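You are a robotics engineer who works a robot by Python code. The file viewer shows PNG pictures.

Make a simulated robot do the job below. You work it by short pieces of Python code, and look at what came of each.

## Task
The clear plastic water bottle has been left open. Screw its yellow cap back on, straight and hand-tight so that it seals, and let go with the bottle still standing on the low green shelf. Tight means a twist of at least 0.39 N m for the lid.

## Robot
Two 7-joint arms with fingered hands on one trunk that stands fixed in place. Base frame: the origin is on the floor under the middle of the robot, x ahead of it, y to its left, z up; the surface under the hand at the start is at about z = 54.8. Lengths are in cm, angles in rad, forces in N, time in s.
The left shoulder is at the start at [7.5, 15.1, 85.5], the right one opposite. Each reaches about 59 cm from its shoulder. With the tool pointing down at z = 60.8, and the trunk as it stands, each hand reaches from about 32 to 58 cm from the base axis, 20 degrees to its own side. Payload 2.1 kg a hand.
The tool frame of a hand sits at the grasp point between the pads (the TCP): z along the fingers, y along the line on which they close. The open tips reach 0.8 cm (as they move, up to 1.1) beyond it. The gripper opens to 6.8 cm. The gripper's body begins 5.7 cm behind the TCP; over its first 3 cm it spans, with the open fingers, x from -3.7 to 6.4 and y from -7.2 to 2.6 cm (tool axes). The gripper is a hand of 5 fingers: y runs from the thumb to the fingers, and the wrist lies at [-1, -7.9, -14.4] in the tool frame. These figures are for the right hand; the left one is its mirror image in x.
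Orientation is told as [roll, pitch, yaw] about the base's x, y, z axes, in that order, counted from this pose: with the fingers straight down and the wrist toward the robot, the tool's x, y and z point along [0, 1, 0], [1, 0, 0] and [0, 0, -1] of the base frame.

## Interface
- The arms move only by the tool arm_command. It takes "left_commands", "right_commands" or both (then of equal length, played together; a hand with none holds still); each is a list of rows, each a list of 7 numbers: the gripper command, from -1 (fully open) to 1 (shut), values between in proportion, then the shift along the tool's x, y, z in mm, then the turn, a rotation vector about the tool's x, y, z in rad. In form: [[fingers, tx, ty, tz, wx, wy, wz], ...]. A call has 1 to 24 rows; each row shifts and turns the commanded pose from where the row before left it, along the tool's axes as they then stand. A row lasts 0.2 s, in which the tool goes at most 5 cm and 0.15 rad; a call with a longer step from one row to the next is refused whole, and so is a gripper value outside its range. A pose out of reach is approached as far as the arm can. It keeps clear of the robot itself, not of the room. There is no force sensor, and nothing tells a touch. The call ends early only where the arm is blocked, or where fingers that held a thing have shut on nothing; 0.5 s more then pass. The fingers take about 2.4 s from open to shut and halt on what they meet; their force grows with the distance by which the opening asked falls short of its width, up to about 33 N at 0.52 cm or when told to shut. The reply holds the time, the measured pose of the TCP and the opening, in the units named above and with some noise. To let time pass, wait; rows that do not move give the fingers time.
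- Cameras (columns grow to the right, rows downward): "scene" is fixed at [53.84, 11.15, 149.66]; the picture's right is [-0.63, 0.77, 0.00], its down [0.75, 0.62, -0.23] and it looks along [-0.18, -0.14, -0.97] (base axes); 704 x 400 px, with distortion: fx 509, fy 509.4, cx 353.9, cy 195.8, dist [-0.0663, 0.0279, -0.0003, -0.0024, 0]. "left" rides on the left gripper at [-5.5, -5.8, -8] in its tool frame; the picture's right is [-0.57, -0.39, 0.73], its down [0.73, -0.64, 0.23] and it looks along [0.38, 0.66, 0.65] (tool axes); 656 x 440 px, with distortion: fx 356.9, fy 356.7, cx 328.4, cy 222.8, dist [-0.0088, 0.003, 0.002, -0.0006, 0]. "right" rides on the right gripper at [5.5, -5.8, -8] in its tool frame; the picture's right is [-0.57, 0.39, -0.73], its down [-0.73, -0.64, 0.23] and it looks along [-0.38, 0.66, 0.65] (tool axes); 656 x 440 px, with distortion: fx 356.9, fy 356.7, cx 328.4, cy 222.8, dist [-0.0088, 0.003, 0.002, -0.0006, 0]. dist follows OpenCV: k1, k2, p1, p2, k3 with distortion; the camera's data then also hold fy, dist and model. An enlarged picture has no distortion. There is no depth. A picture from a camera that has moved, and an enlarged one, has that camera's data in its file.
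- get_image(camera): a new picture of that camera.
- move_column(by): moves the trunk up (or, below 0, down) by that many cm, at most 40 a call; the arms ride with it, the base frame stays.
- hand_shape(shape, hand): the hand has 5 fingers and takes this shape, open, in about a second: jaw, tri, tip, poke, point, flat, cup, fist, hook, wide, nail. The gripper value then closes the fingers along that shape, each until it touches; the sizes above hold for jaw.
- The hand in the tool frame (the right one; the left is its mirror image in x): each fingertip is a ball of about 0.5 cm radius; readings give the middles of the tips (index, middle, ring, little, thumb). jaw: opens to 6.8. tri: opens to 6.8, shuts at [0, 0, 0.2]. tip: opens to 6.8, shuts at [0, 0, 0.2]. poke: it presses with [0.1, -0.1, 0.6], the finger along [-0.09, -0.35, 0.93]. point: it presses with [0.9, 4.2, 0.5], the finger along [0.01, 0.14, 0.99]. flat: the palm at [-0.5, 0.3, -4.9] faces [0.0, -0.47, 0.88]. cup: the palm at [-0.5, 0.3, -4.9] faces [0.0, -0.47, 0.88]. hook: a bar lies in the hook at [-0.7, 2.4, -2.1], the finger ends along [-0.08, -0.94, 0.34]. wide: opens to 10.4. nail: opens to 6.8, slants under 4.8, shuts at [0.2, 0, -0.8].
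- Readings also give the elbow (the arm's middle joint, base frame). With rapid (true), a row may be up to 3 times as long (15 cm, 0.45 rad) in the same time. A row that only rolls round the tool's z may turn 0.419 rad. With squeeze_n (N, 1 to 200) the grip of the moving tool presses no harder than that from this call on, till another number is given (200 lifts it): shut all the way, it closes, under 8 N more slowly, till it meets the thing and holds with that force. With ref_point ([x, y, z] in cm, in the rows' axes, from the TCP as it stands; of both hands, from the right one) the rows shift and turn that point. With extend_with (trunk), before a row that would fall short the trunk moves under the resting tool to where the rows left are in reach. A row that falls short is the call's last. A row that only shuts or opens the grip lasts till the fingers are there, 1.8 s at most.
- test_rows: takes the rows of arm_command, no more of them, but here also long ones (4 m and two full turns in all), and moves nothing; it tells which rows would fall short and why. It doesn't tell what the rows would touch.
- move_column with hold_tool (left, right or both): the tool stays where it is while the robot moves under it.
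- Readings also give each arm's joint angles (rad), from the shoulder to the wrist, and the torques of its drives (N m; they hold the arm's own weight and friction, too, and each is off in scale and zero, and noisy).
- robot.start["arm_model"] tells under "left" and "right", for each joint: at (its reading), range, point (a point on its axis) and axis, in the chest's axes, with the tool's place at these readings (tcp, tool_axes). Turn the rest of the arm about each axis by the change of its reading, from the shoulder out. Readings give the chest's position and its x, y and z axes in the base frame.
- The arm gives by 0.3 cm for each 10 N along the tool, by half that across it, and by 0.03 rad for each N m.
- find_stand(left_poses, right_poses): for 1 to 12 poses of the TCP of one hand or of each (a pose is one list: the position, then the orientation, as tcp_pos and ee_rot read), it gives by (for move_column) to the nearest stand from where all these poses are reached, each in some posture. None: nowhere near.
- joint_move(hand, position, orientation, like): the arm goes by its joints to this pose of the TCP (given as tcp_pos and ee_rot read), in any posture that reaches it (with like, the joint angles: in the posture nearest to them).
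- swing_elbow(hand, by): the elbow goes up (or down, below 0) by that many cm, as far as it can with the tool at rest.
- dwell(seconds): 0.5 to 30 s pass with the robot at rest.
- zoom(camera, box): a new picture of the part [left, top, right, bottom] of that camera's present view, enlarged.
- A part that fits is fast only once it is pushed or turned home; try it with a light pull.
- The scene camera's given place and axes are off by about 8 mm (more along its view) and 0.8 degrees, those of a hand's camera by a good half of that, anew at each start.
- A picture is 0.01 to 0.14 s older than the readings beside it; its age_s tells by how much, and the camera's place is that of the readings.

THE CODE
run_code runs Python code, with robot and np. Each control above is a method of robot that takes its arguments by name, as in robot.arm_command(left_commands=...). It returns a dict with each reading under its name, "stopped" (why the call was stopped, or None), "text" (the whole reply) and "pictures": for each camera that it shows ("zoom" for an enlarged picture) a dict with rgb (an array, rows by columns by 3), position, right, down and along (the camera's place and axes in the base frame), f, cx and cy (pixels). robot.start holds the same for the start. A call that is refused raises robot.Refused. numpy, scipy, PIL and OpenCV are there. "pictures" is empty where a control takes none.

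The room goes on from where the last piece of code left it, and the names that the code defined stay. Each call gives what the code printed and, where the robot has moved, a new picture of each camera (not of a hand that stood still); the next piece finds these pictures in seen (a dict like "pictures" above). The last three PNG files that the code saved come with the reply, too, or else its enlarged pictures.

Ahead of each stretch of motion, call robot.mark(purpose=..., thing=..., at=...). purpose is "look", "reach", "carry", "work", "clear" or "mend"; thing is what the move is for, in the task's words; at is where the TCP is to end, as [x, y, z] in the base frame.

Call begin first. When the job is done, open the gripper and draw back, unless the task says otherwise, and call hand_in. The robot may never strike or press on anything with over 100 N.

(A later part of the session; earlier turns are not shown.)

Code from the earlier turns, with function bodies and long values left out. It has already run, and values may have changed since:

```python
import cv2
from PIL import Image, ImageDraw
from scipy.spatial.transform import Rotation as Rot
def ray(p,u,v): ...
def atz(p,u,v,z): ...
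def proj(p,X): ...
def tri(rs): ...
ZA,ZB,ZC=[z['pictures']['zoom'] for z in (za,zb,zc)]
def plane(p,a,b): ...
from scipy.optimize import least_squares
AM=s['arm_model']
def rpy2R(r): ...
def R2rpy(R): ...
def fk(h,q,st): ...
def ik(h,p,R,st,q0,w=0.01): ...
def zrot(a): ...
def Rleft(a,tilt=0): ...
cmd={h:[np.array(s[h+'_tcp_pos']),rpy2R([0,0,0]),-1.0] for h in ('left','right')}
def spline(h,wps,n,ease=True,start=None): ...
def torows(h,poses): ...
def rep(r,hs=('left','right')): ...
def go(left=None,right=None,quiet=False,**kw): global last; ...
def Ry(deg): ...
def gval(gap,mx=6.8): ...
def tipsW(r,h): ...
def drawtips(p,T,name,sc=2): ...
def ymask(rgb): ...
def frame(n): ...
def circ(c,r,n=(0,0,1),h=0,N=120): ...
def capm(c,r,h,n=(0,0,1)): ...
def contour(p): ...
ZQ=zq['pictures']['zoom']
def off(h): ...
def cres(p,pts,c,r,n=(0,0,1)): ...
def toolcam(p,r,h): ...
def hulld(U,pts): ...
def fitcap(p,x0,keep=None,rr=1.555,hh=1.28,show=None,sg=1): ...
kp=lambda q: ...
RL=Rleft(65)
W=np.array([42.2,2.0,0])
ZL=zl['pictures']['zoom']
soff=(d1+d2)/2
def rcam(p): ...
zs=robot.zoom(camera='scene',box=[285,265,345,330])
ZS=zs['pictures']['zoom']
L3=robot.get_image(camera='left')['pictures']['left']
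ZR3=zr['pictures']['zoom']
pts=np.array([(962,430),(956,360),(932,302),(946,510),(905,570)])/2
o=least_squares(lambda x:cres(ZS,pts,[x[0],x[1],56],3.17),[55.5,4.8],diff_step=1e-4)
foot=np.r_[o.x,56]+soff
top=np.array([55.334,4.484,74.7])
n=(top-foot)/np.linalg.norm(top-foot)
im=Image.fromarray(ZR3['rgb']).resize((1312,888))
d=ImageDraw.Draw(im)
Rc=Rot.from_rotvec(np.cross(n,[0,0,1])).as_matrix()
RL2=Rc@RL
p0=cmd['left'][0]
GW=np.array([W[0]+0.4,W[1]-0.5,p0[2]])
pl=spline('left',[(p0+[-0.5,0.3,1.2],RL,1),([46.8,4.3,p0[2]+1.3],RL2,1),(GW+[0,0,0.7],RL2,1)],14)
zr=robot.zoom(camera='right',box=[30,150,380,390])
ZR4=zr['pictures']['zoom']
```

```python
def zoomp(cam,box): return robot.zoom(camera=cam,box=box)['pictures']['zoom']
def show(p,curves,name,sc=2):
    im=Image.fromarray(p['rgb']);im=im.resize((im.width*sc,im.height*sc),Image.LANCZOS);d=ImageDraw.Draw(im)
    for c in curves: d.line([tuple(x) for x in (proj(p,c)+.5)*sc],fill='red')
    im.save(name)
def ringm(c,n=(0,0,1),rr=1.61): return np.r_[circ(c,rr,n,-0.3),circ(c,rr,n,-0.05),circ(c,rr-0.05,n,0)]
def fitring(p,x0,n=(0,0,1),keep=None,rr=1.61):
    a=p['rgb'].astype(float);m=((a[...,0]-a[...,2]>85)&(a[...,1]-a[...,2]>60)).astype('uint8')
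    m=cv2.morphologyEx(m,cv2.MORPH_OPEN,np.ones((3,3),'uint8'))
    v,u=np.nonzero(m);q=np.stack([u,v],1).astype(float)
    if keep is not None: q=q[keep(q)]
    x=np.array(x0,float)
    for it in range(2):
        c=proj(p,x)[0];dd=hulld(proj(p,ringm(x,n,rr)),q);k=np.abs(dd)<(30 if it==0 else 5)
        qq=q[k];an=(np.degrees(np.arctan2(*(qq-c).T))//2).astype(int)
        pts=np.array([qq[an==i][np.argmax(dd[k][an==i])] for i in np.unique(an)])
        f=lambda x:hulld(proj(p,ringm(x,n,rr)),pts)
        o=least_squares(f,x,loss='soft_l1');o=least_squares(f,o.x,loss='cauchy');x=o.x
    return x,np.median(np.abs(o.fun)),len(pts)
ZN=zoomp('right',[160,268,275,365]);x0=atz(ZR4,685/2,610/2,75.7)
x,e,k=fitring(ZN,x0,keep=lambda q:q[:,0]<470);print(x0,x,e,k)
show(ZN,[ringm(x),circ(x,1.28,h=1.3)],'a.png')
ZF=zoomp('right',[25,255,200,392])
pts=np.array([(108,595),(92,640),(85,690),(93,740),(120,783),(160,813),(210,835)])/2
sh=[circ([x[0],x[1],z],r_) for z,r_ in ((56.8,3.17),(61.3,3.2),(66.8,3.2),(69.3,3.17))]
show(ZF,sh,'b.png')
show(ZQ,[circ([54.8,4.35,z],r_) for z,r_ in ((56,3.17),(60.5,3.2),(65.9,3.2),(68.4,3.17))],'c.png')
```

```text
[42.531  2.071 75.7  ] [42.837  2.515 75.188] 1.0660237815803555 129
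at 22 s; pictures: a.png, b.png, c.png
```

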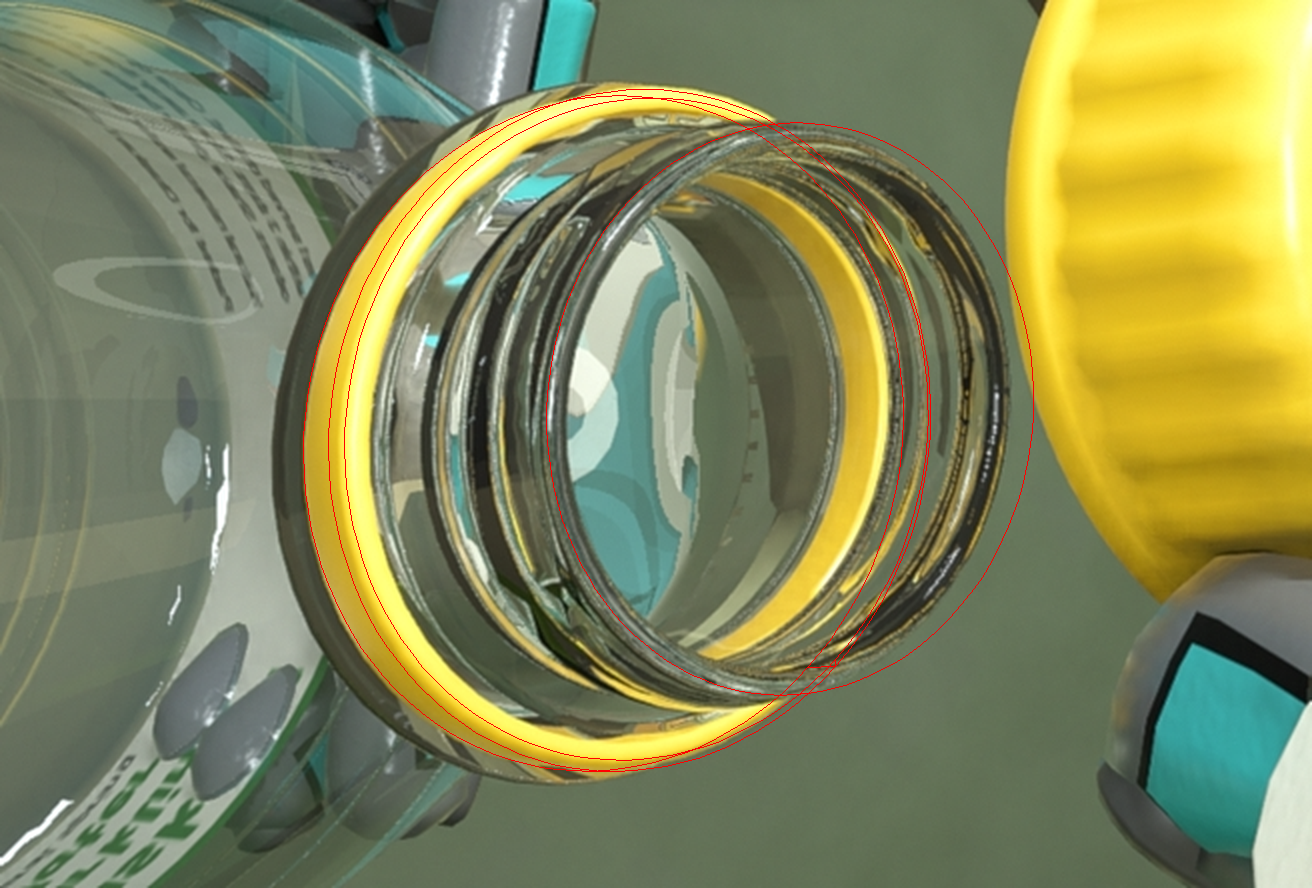

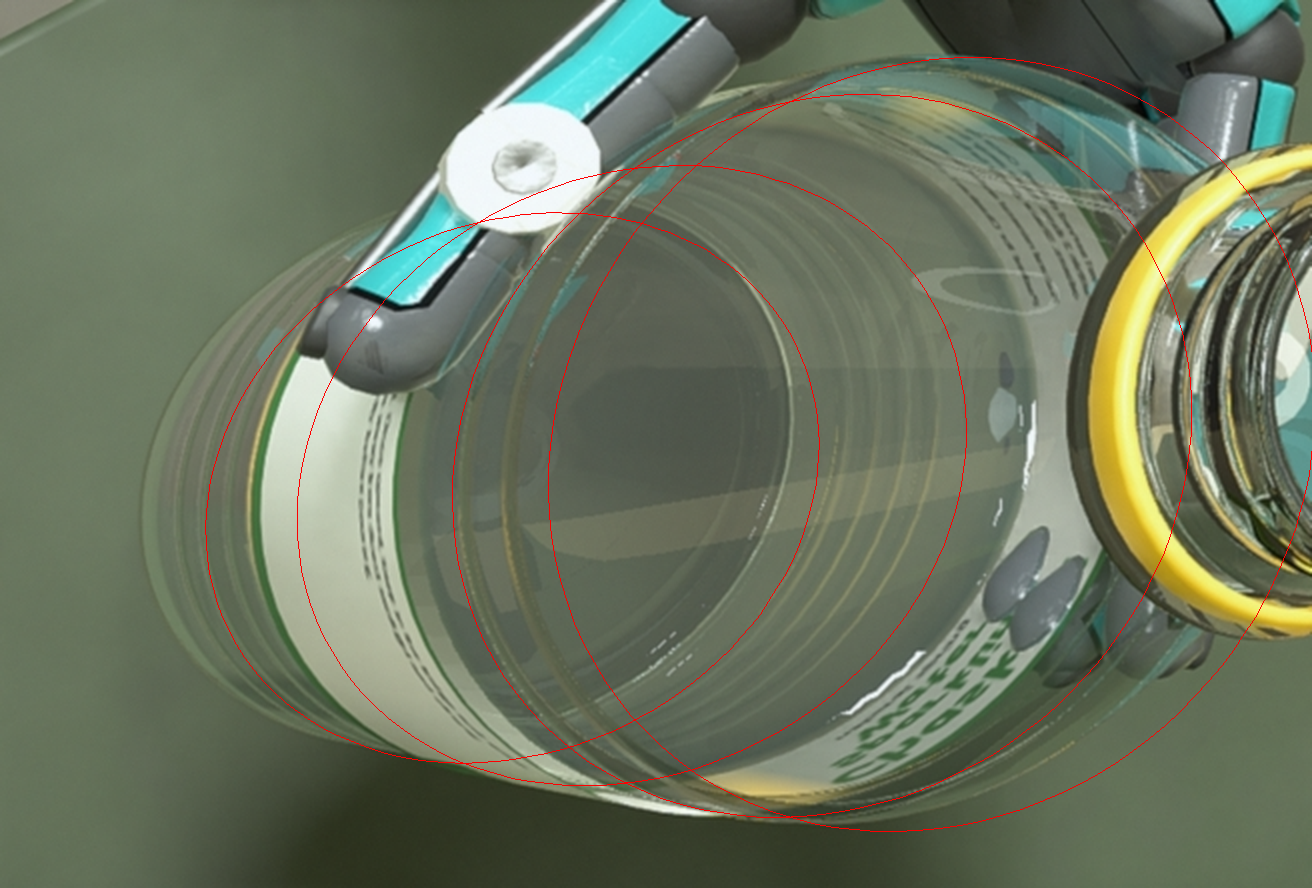

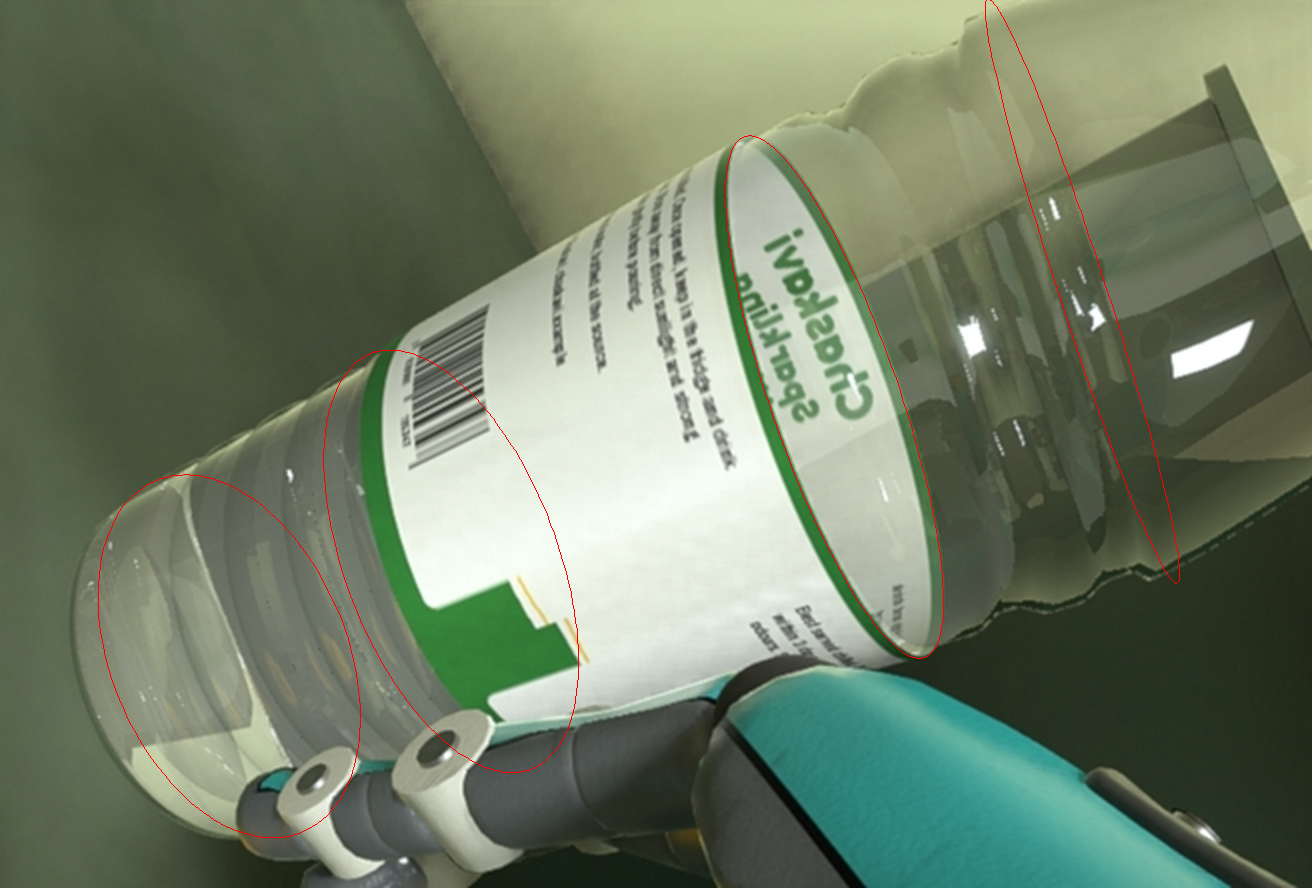

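```python
def cres(p,pts,c,r,n=(0,0,1)):
    return hulld(proj(p,circ(c,r,n,N=200)),np.array(pts,float))
# upright bottle, left camera
lt=np.array([(718,446),(702,470),(720,535),(790,625),(860,682),(920,722),(965,726),(979,700),(950,630),(880,543),(800,478),(750,451)])/2
lb=np.array([(553,640),(551,670),(562,715),(578,755)])/2
rt=np.array([(1175,101),(1200,99),(1240,112),(1280,135),(1310,158)])/2
rb=np.array([(1158,122),(1190,123),(1240,146),(1290,178)])/2
mt=np.array([(1256,50),(1265,44),(1285,41),(1310,45)])/2
f=lambda x:np.r_[cres(ZL,lt,x[:3],3.18),cres(ZL,lb,x[:3]+[0,0,x[3]],3.18),cres(ZL,rt,x[:3]+[0,0,x[4]],x[7]),cres(ZL,rb,x[:3]+[0,0,x[5]],x[7]),cres(ZL,mt,x[:3]+[0,0,x[6]],x[8])]
o=least_squares(f,[54.2,5.2,66.8,-4.7,9,8.7,10.2,1.58,1.22]);print(o.x,np.std(o.fun));x=o.x
show(ZL,[circ(x[:3],r_,h=h_) for h_,r_ in ((0,3.18),(x[3],3.18),(x[4],x[7]),(x[5],x[7]),(x[6],x[8]))],'a.png')
print('scene ring',fitring(ZA,atz(ZA,325.5,201,75),rr=1.58), 'cap',fitcap(ZC,[47.1,4.85,54.8]))
xb=fitring(ZB,atz(ZB,266,185,75),rr=1.58);print('left start ring',xb)
show(ZB,[ringm(xb[0],rr=1.58),circ(xb[0],1.22,h=1.2)],'b.png')
qb=np.array([(392,341),(370,368),(360,430),(367,520),(402,620),(448,700)])/2
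o=least_squares(lambda x:cres(ZQ,qb,[54.72,4.38,x[0]],3.18),[61]);print(o.x,o.fun)
```

```text
[54.173  5.222 66.862 -4.67   8.645  8.331  9.79   1.558  1.196] 1.0391098309620113
scene ring (array([55.728,  4.665, 75.254]), np.float64(0.40558984233506123), 180) cap (array([47.236,  4.968, 56.825,  0.04 ,  0.033]), np.float64(0.4157333196589832))
left start ring (array([55.288,  3.668, 74.835]), np.float64(0.337853043721168), 163)
[61.102] [-0.436 -0.065 -1.404  0.007  0.017  1.387]
at 22 s; pictures: a.png, b.png
```

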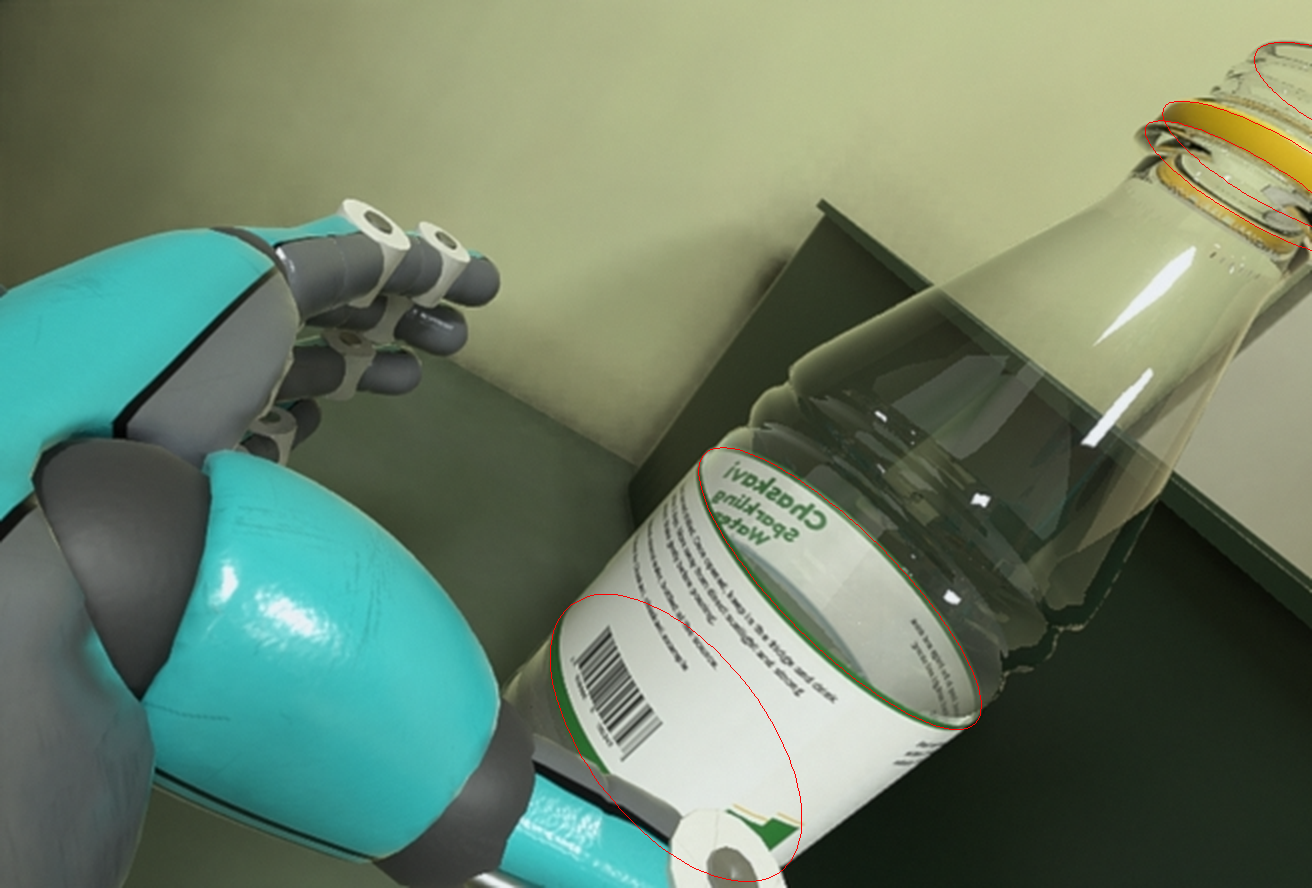

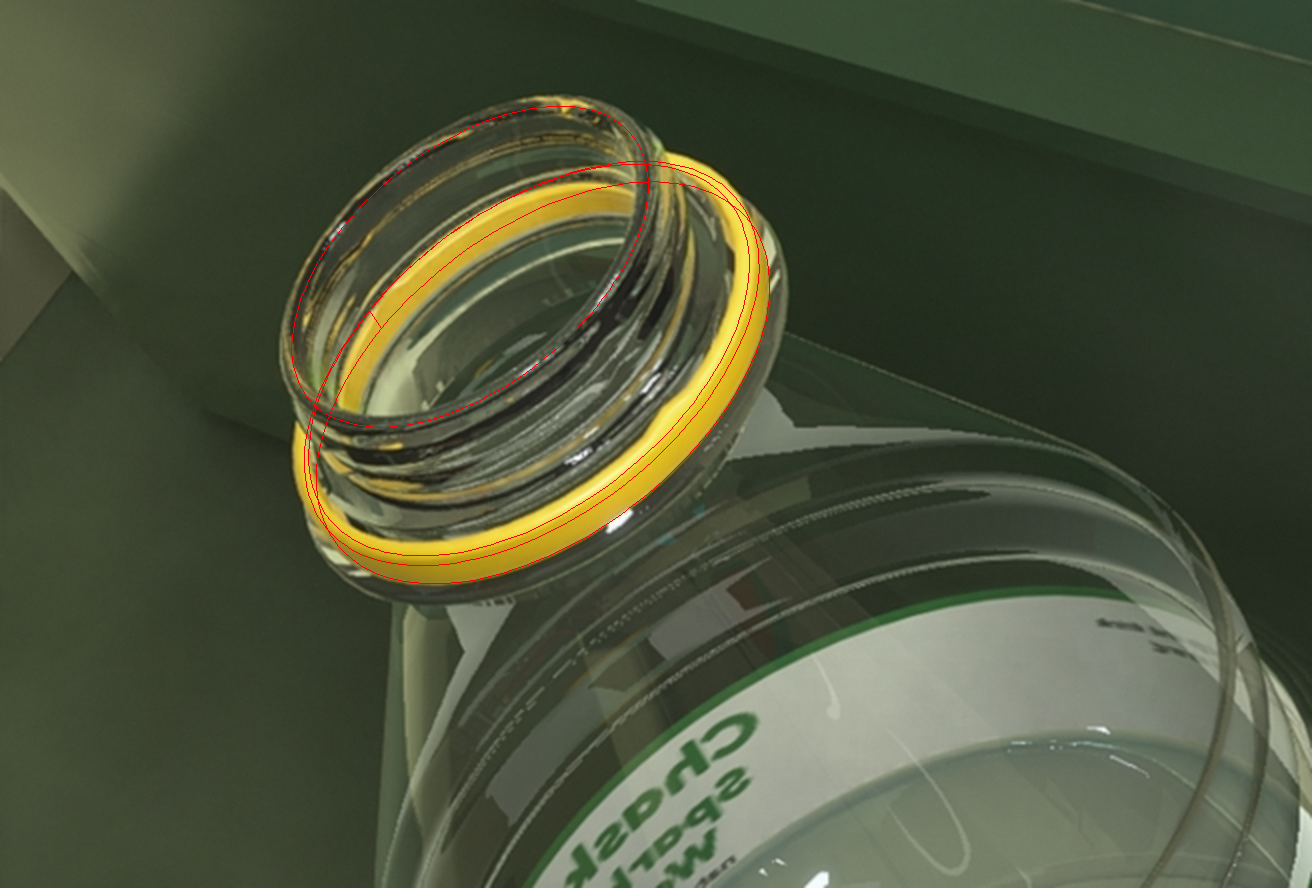

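```python
xr,e,k=fitring(ZN,x0,keep=lambda q:q[:,0]<470,rr=1.58);print(xr)
lb=np.array([(298,350),(268,410),(252,490),(253,560),(275,640),(330,715),(400,752)])/2
lt=np.array([(410,395),(398,470),(403,560),(430,640),(480,720),(540,765),(1105,565),(1050,660),(980,725),(900,775)])/2
def nn(x): n=np.array([x[0],x[1],1.]);return n/np.linalg.norm(n)
f=lambda x:np.r_[cres(ZF,lt,xr-8.7*nn(x),3.18,nn(x)),cres(ZF,lb,xr-13.45*nn(x),3.18,nn(x))]
o=least_squares(f,[0,0]);print(o.x,o.fun);n=nn(o.x)
show(ZF,[circ(xr,r_,n,h_) for h_,r_ in ((-8.7,3.18),(-13.45,3.18),(-6.3,3.17),(-19.3,3.17))],'b.png')
```

```text
[42.746  2.389 75.458]
[0.023 0.019] [ 1.077  0.094 -0.215 -0.672  1.549 -0.157 -1.9    0.269 -0.753 -0.578
 -1.303 -0.607 -1.5   -0.788  1.264  2.283 -2.107]
at 22 s; pictures: b.png
```

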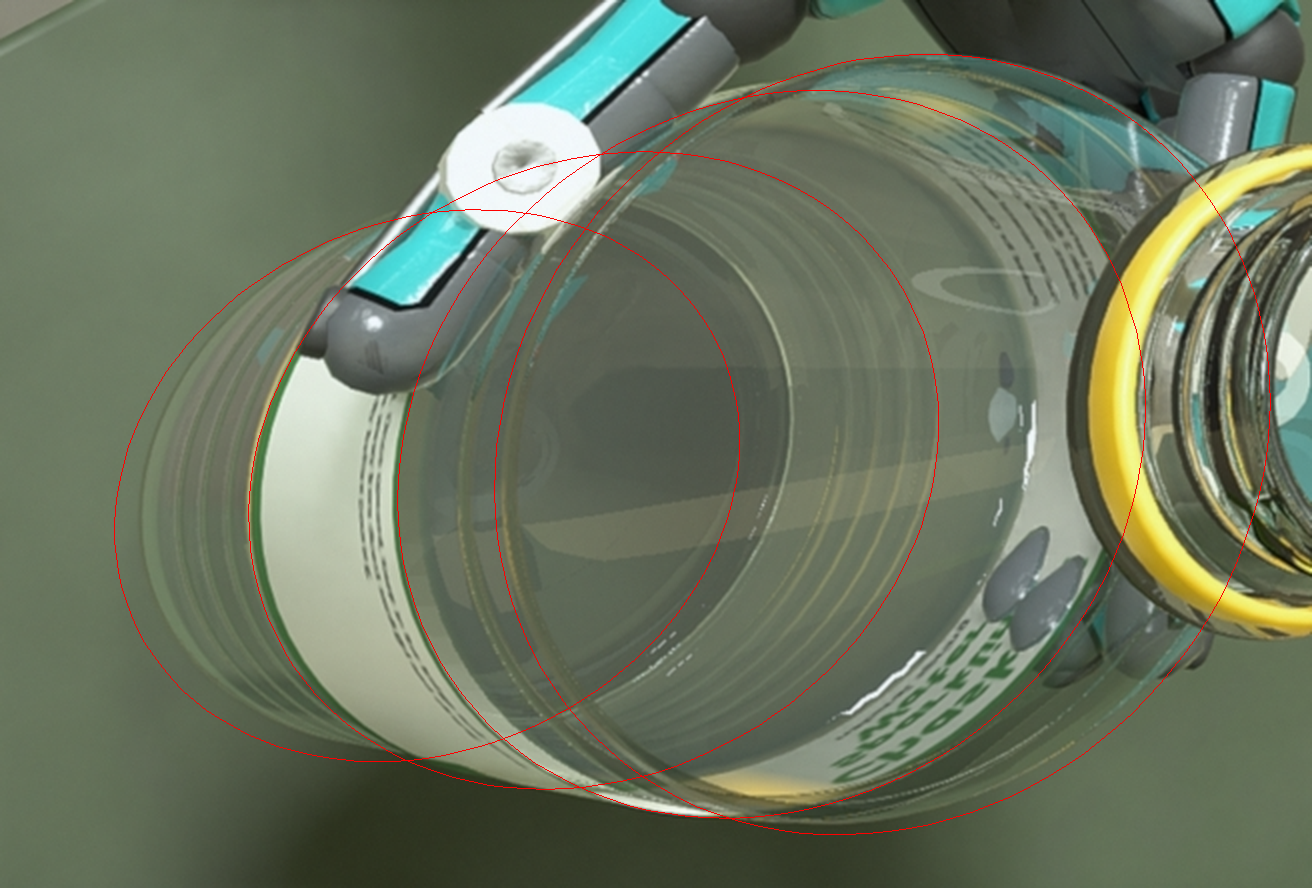

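```python
RL3=Rot.from_rotvec(0.9*np.cross(n,[0,0,1])).as_matrix()@RL2
pl=spline('left',[(np.array([GW[0],GW[1],65.85]),RL3,1)],6)
pr=spline('right',[(np.array([42.75,2.2,78.0]),Ry(105),1)],6)
t=robot.test_rows(right_commands=torows('right',pr+[(np.array([42.75,2.2,75.6]),Ry(y),1) for y in (105,60,0,-40,-60,-70,-80)]))['text'];print(t)
if t.startswith('every row is in reach'):
    robot.mark(purpose='carry',thing='yellow cap',at=[42.55,2.2,76.2])
    r=go(left=pl,right=pr)
    ZN=zoomp('right',[170,225,365,365])
    Image.fromarray(ZN['rgb']).resize((1312,888),Image.LANCZOS).save('a.png')
    ZF=zoomp('right',[35,245,260,400])
    Image.fromarray(ZF['rgb']).resize((1312,888),Image.LANCZOS).save('b.png')
```

```text
every row is in reach
right fingertips at the last pose, as now bent (base frame): [[43.4, 0.6, 75.3], [42.2, 0.7, 75.3], [40.8, 2.2, 79.9], [40.1, 2.1, 80.3], [42.3, 4.1, 75.4]]
t 24.1 stopped None chest [6.04, 0.19, 86.07]
left [42.36, 1.66, 66.03] [-1.584, -0.038, 0.436] cmd [42.6   1.5  65.85] [-1.582 -0.039  0.436] gap 6.1
  tips [[-0.39, 3.7, 0.15], [0.62, 3.23, 0.25], [1.82, 3.18, 0.1], [2.76, 3.41, -1.09], [-0.17, -3.45, 0.22]]
  q [0.503, 0.557, -0.827, 1.803, 1.983, 0.332, 0.119] tau [1.57, 0.96, -0.02, 0.68, -0.01, -0.29, -0.02] elbow [14.06, 25.22, 67.11]
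right [42.53, 2.07, 78.04] [0.002, 0.001, 1.828] cmd [42.75  2.2  78.  ] [0.    0.    1.833] gap 2.18
  tips [[0.56, 1.71, 0.35], [-0.65, 1.39, 0.35], [-1.69, -0.28, -4.32], [-2.42, -0.32, -4.73], [-0.03, -1.81, 0.15]]
  q [1.824, 0.182, -1.176, 0.977, 1.899, -1.553, -0.983] tau [7.09, 0.54, 1.73, 0.33, 0.15, 0.06, 0.05] elbow [29.38, -16.96, 86.64]
at 24 s; pictures: scene, right, left, a.png, b.png
```

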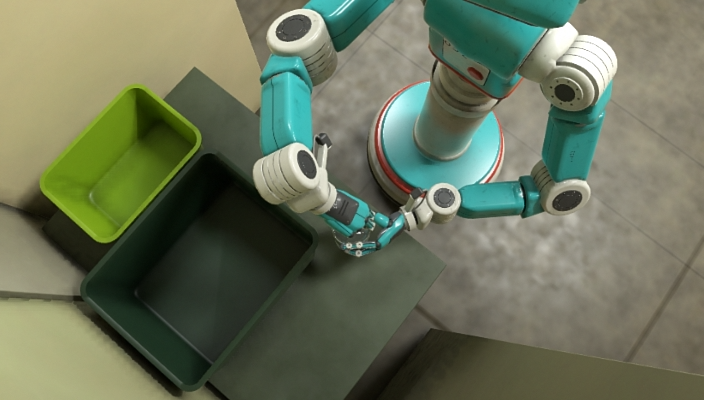

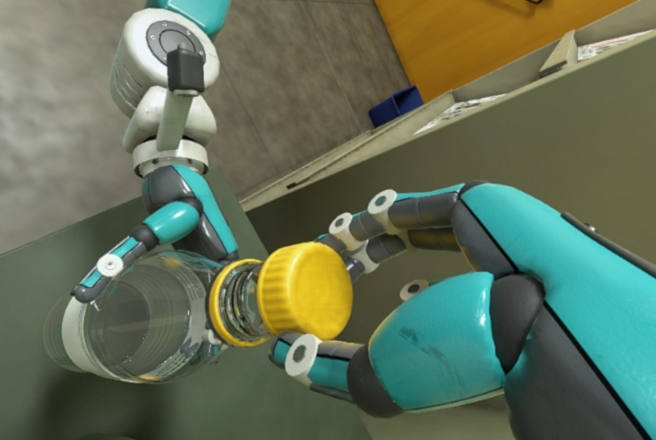

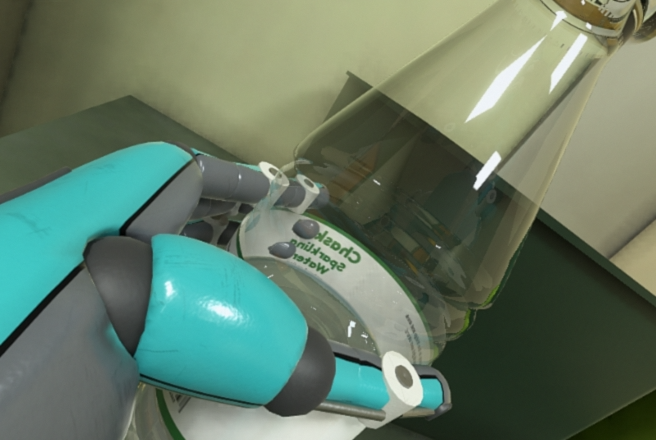

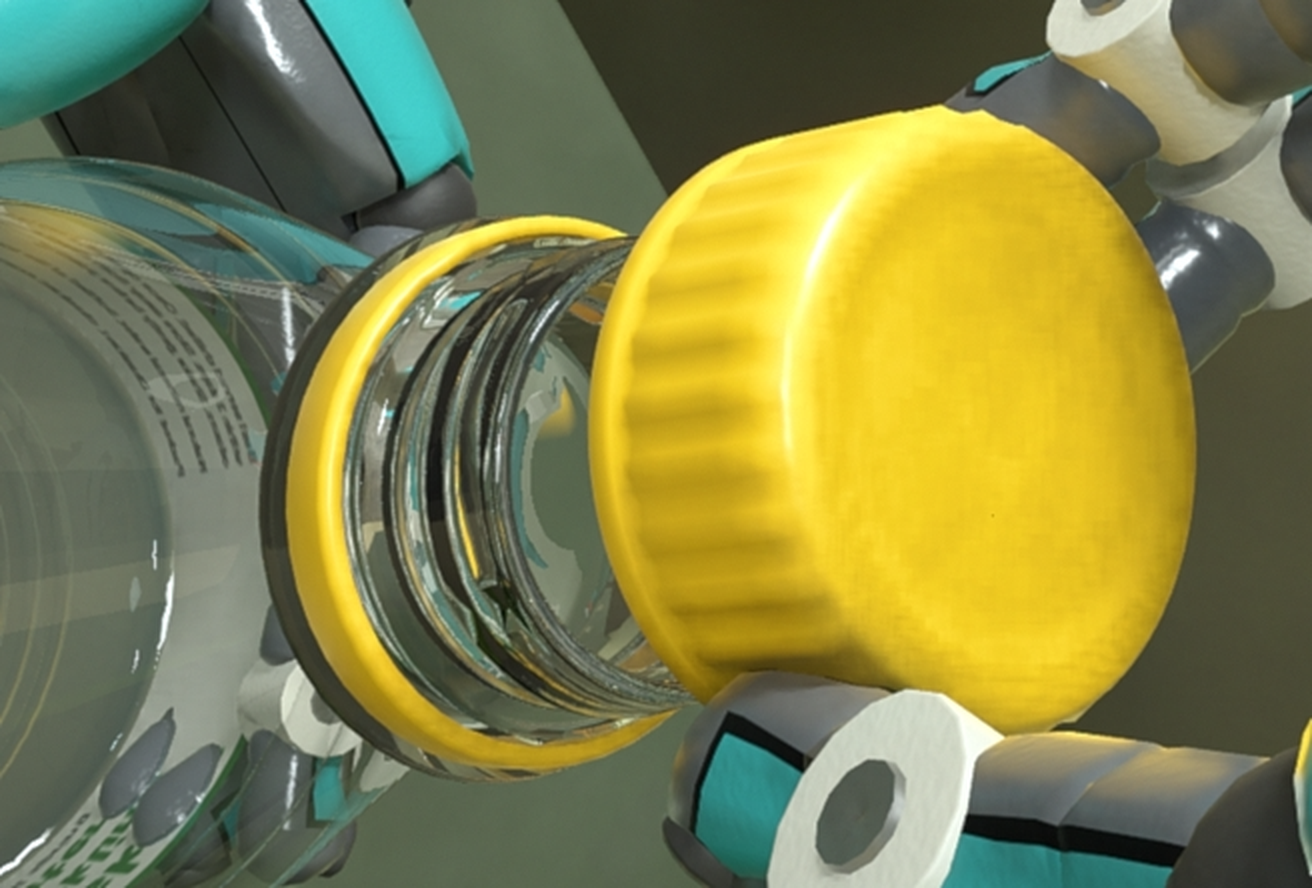

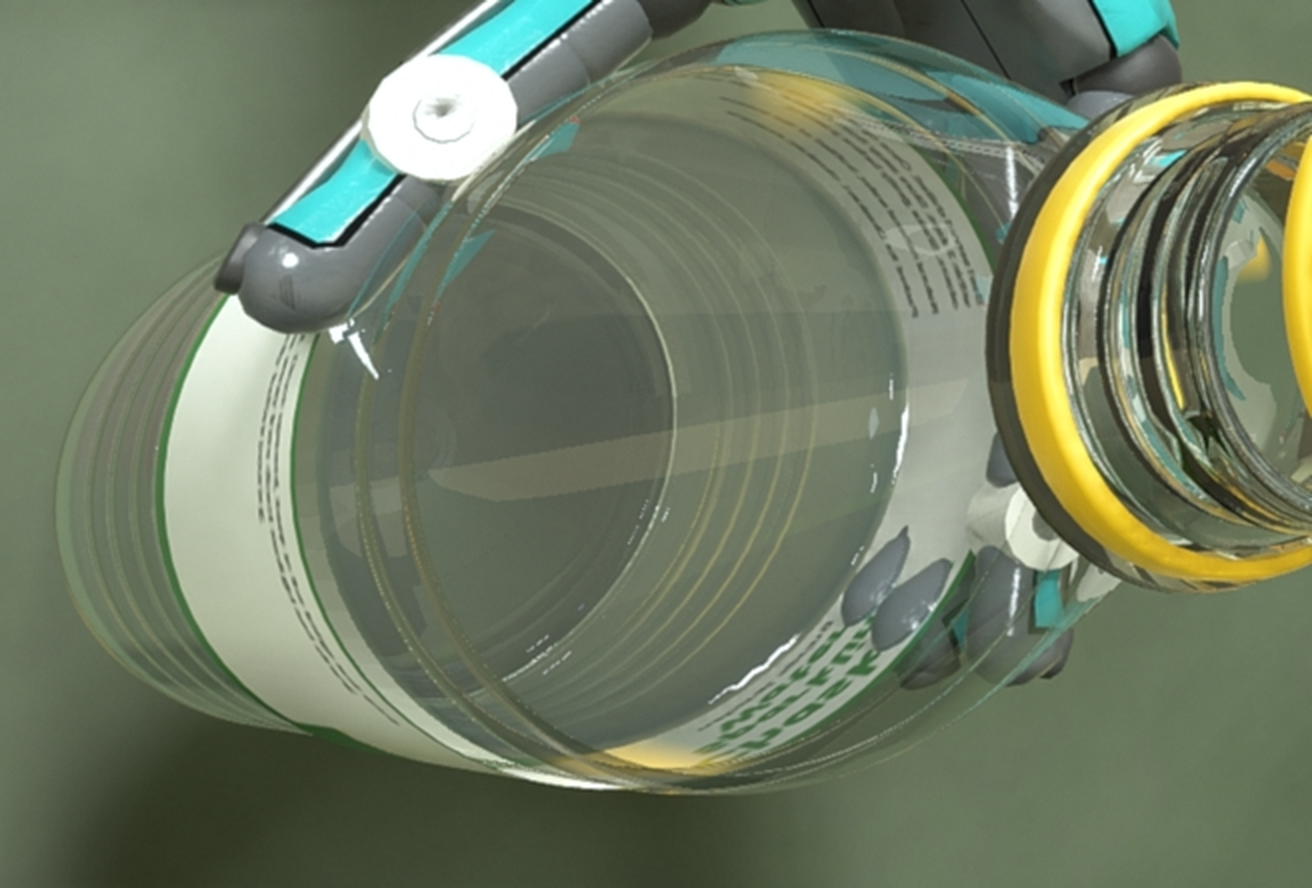

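```python
def ymask(rgb):
    a=rgb.astype(float);return cv2.morphologyEx(((a[...,0]-a[...,2]>85)&(a[...,1]-a[...,2]>60)).astype('uint8'),cv2.MORPH_OPEN,np.ones((3,3),'uint8'))>0
kc=lambda q:((q[:,1]<330)|((q[:,0]>540)&(q[:,1]<360))|((q[:,0]<352)&(q[:,1]<350)))&(q[:,0]>290)
xc,e=fitcap(ZN,[42.5,2.1,77.1],kc);print('cap',xc,e)
for rr in (1.555,1.6,1.58):
    xr,e,k=fitring(ZN,atz(ZN,530/2,490/2,74.7),keep=lambda q:(q[:,0]<285)|((q[:,1]>357)&(q[:,0]<335))|((q[:,1]<118)&(q[:,0]<312)),rr=rr);print(rr,xr,e,k)
show(ZN,[capm(xc[:3],1.555,1.28,(xc[3],xc[4],1)),ringm(xr,rr=1.58),circ(xr,1.24,h=1.2)],'a.png')
lb=np.array([(222,297),(183,370),(160,450),(158,520),(180,605),(230,680),(280,718)])/2
lt=np.array([(316,340),(298,410),(297,500),(318,580),(360,660),(420,725),(974,560),(915,660),(850,715),(780,758)])/2
f=lambda x:np.r_[cres(ZF,lt,xr-8.7*nn(x),3.18,nn(x)),cres(ZF,lb,xr-13.45*nn(x),3.18,nn(x))]
o=least_squares(f,[0,0]);print(o.x,o.fun)
print(fitcap(rcam(ZN),[0,0,1],kc,sg=-1))
ZS=zoomp('scene',[330,195,400,262])
Image.fromarray(ZS['rgb']).resize((1408,794),Image.LANCZOS).save('b.png')
```

```text
cap [42.416  2.198 76.973  0.019  0.028] 0.39762119553637376
1.555 [42.428  2.141 74.642] 0.6863114462845203 109
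1.6 [42.538  2.343 74.308] 0.6739047459370227 110
1.58 [42.489  2.254 74.453] 0.6792252861263677 110
[-0.002  0.01 ] [ 2.447  2.425  1.42  -0.253 -0.077  1.276 -1.333  2.461  1.286  2.238
  1.691 -0.284 -0.793 -1.126 -1.238 -0.736 -1.525]
(array([ 0.128,  0.049,  0.942, -0.023,  0.021]), np.float64(0.4048654268251255))
at 24 s; pictures: a.png, b.png
```

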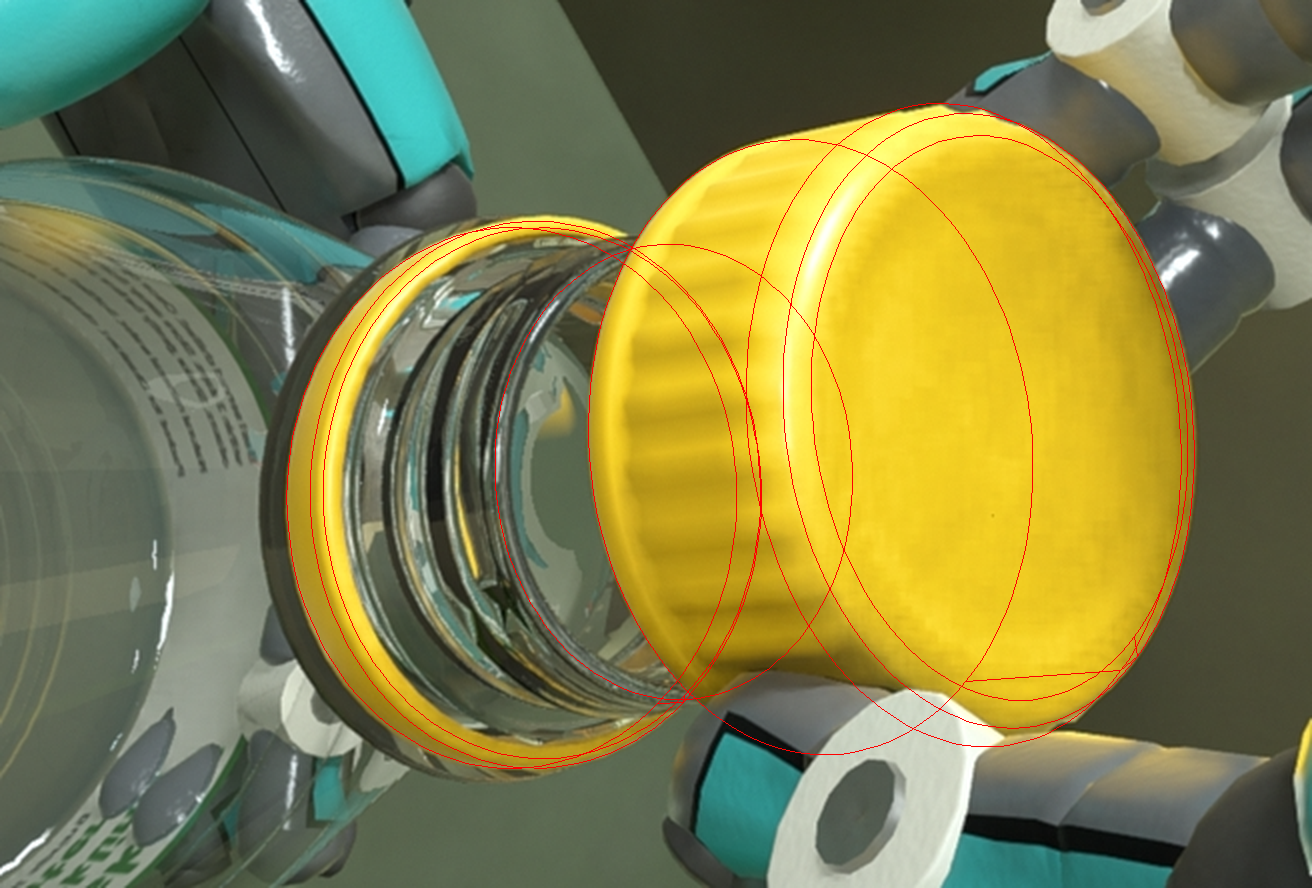

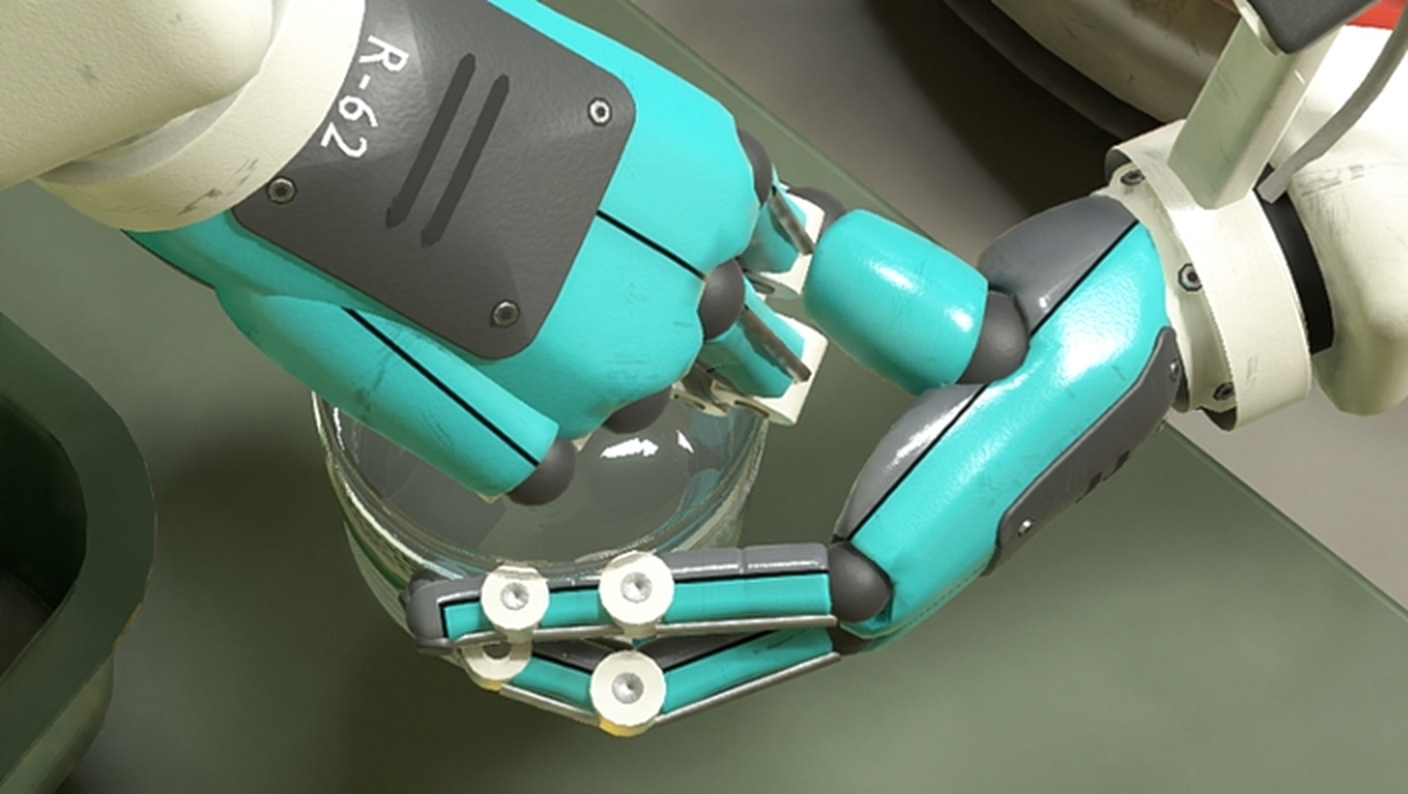

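```python
nt=np.array([-0.012,0.015,-1.]);nt/=np.linalg.norm(nt)
Rk=Rot.from_rotvec(np.cross(nt,[0,0,-1.])).as_matrix()
def Rw(y): return Ry(y)@Rk
print(Rw(105)@nt)
def taus(h,n=1):
    return np.array(last[h+'_joint torques'])
def jac(h,r):
    m=AM[h];q=r[h+'_joint angles'];R=np.eye(3);ax=[]
    for i in range(7):
        a=np.array(m['axis'][i]);ax.append(R@a);R=R@Rot.from_rotvec(a*(q[i]-m['at'][i])).as_matrix()
    p,_,pts=fk(h,q,r);ax=np.array(ax)@np.array(r['chest axes'])
    return np.c_[np.cross(ax,(p-pts)/100),ax]
def wrench(h,r,r0):
    w=1/np.array([.4,.4,.25,.25,.04,.04,.02])
    return np.linalg.lstsq(jac(h,r)*w[:,None],(np.array(r[h+'_joint torques'])-np.array(r0[h+'_joint torques']))*w,rcond=None)[0]
hover=last
robot.mark(purpose='carry',thing='yellow cap',at=[42.55,2.1,76.2])
p=cmd['right'][0]+np.array([0.0,-0.03,-1.65])
r=go(right=spline('right',[(p,Rw(105),1)],5))
print(wrench('right',r,hover))
ZN=zoomp('right',[170,225,365,365])
xc,e=fitcap(ZN,[42.5,2.1,75.4],kc);print('cap',xc,e)
print(fitcap(rcam(ZN),[0,0,1],kc,sg=-1))
show(ZN,[ringm(np.array([xc[0],xc[1],74.55]),rr=1.57)],'a.png')
```

```text
[0. 0. 1.]
t 25.5 stopped None chest [5.87, 0.08, 86.11]
right [42.54, 2.25, 76.51] [-0.008, -0.012, 1.83] cmd [42.75  2.17 76.35] [-0.012 -0.015  1.833] gap 2.18
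  tips [[0.57, 1.55, 0.25], [-0.65, 1.48, 0.34], [-1.69, -0.28, -4.32], [-2.42, -0.32, -4.73], [-0.13, -1.8, 0.25]]
  q [1.777, 0.202, -1.176, 1.019, 1.881, -1.515, -0.993] tau [4.73, -0.32, 0.26, -0.18, -0.28, -0.28, -0.06] elbow [29.57, -17.4, 85.52]
[ 7.659  3.867 -5.027 -0.686  1.077  0.804]
cap [42.451  2.151 75.862  0.122  0.135] 0.4784703208388237
(array([ 0.099,  0.034,  0.73 , -0.163,  0.109]), np.float64(0.47829626864307784))
at 26 s; pictures: scene, right, a.png
```

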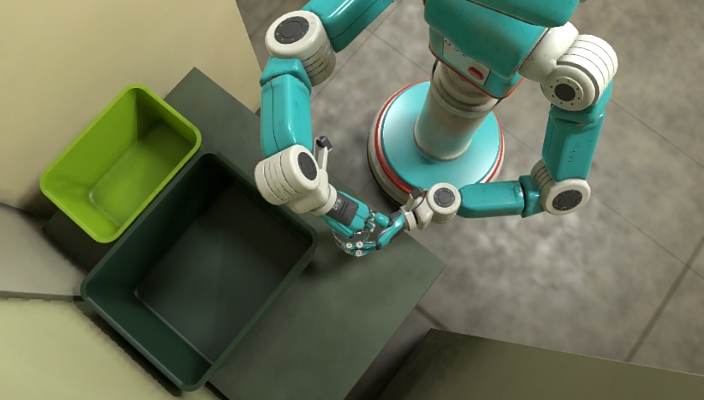

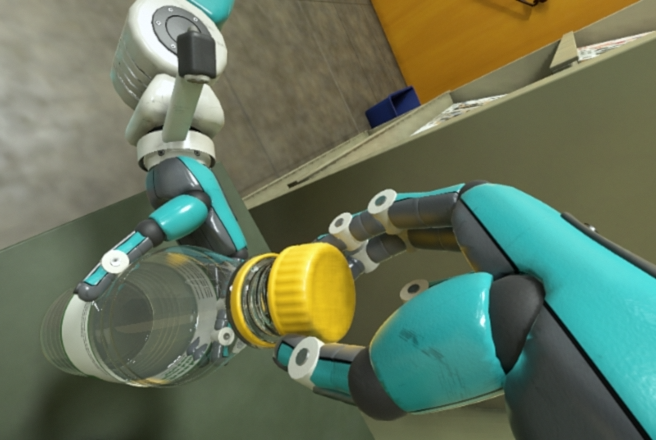

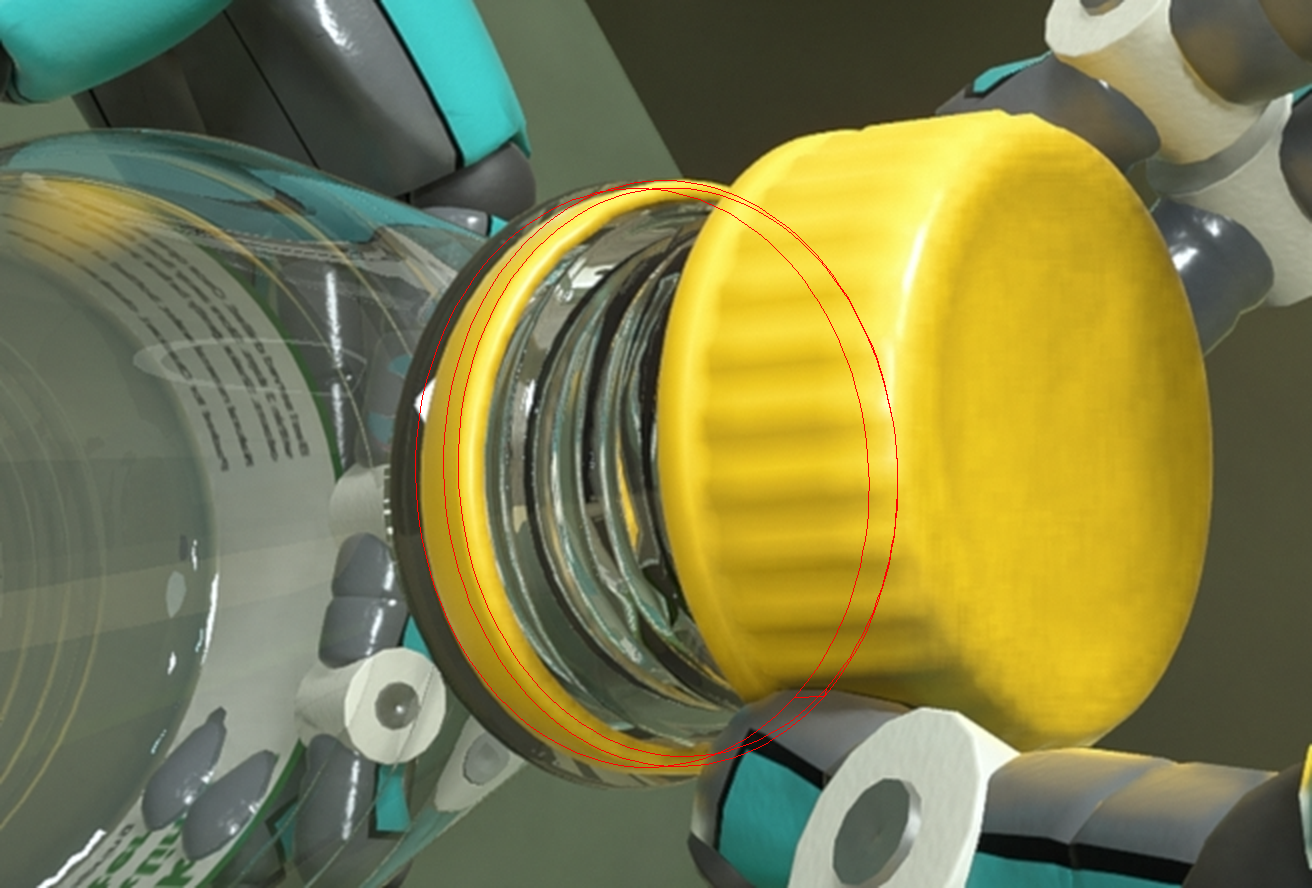

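```python
ZN1=ZN;st_catch=last
kr=lambda q:(q[:,0]<300)|((q[:,1]>365)&(q[:,0]<348))|((q[:,1]<102)&(q[:,0]<360))
for rr in (1.5,1.53,1.555,1.58):
    xr,e,k=fitring(ZN,[xc[0],xc[1],74.6],keep=kr,rr=rr)
    nc=nn(xc[3:]);M=circ(xr,1.3,h=1.17*rr/1.56)
    print(rr,xr,e,k,'offset',xr[:2]-xc[:2],'rim above cap base plane (min)',((M-xc[:3])@nc).min())
print(ZN['position'],hover['right_tcp_pos'],last['right_tcp_pos'])
Zh=zoomp('right',[220,245,310,355])
Image.fromarray(Zh['rgb']).resize((1312,888),Image.LANCZOS).save('b.png')
show(ZN,[capm(xc[:3],1.555,1.28,nc)],'a.png')
Zl=zoomp('left',[500,0,656,100])
Image.fromarray(Zl['rgb']).save('c.png')
rep(last,['left'])
```

```text
1.5 [42.299  1.798 75.083] 0.7236074376382078 91 offset [-0.152 -0.353] rim above cap base plane (min) 0.042914566559957984
1.53 [42.38   1.944 74.871] 0.6831102983198605 92 offset [-0.072 -0.206] rim above cap base plane (min) -0.11467724312654114
1.555 [42.442  2.058 74.709] 0.6855695207511872 92 offset [-0.009 -0.093] rim above cap base plane (min) -0.23294836692580964
1.58 [42.505  2.172 74.547] 0.6797664446771989 92 offset [0.054 0.021] rim above cap base plane (min) -0.3506894299539063
[38.56 -4.98 84.4 ] [42.53, 2.07, 78.04] [42.54, 2.25, 76.51]
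t 25.5 stopped None chest [5.87, 0.08, 86.11]
left [42.35, 1.66, 66.03] [-1.584, -0.04, 0.436] cmd [42.6   1.5  65.85] [-1.582 -0.039  0.436] gap 6.11
  tips [[-0.39, 3.7, 0.15], [0.62, 3.23, 0.25], [1.76, 3.17, -0.06], [2.87, 3.38, -1.06], [-0.17, -3.45, 0.22]]
  q [0.503, 0.555, -0.826, 1.799, 1.981, 0.33, 0.12] tau [2.27, 0.95, -0.52, 0.77, 0.05, -0.36, -0.1] elbow [14.14, 25.16, 66.74]
at 26 s; pictures: b.png, a.png, c.png
```

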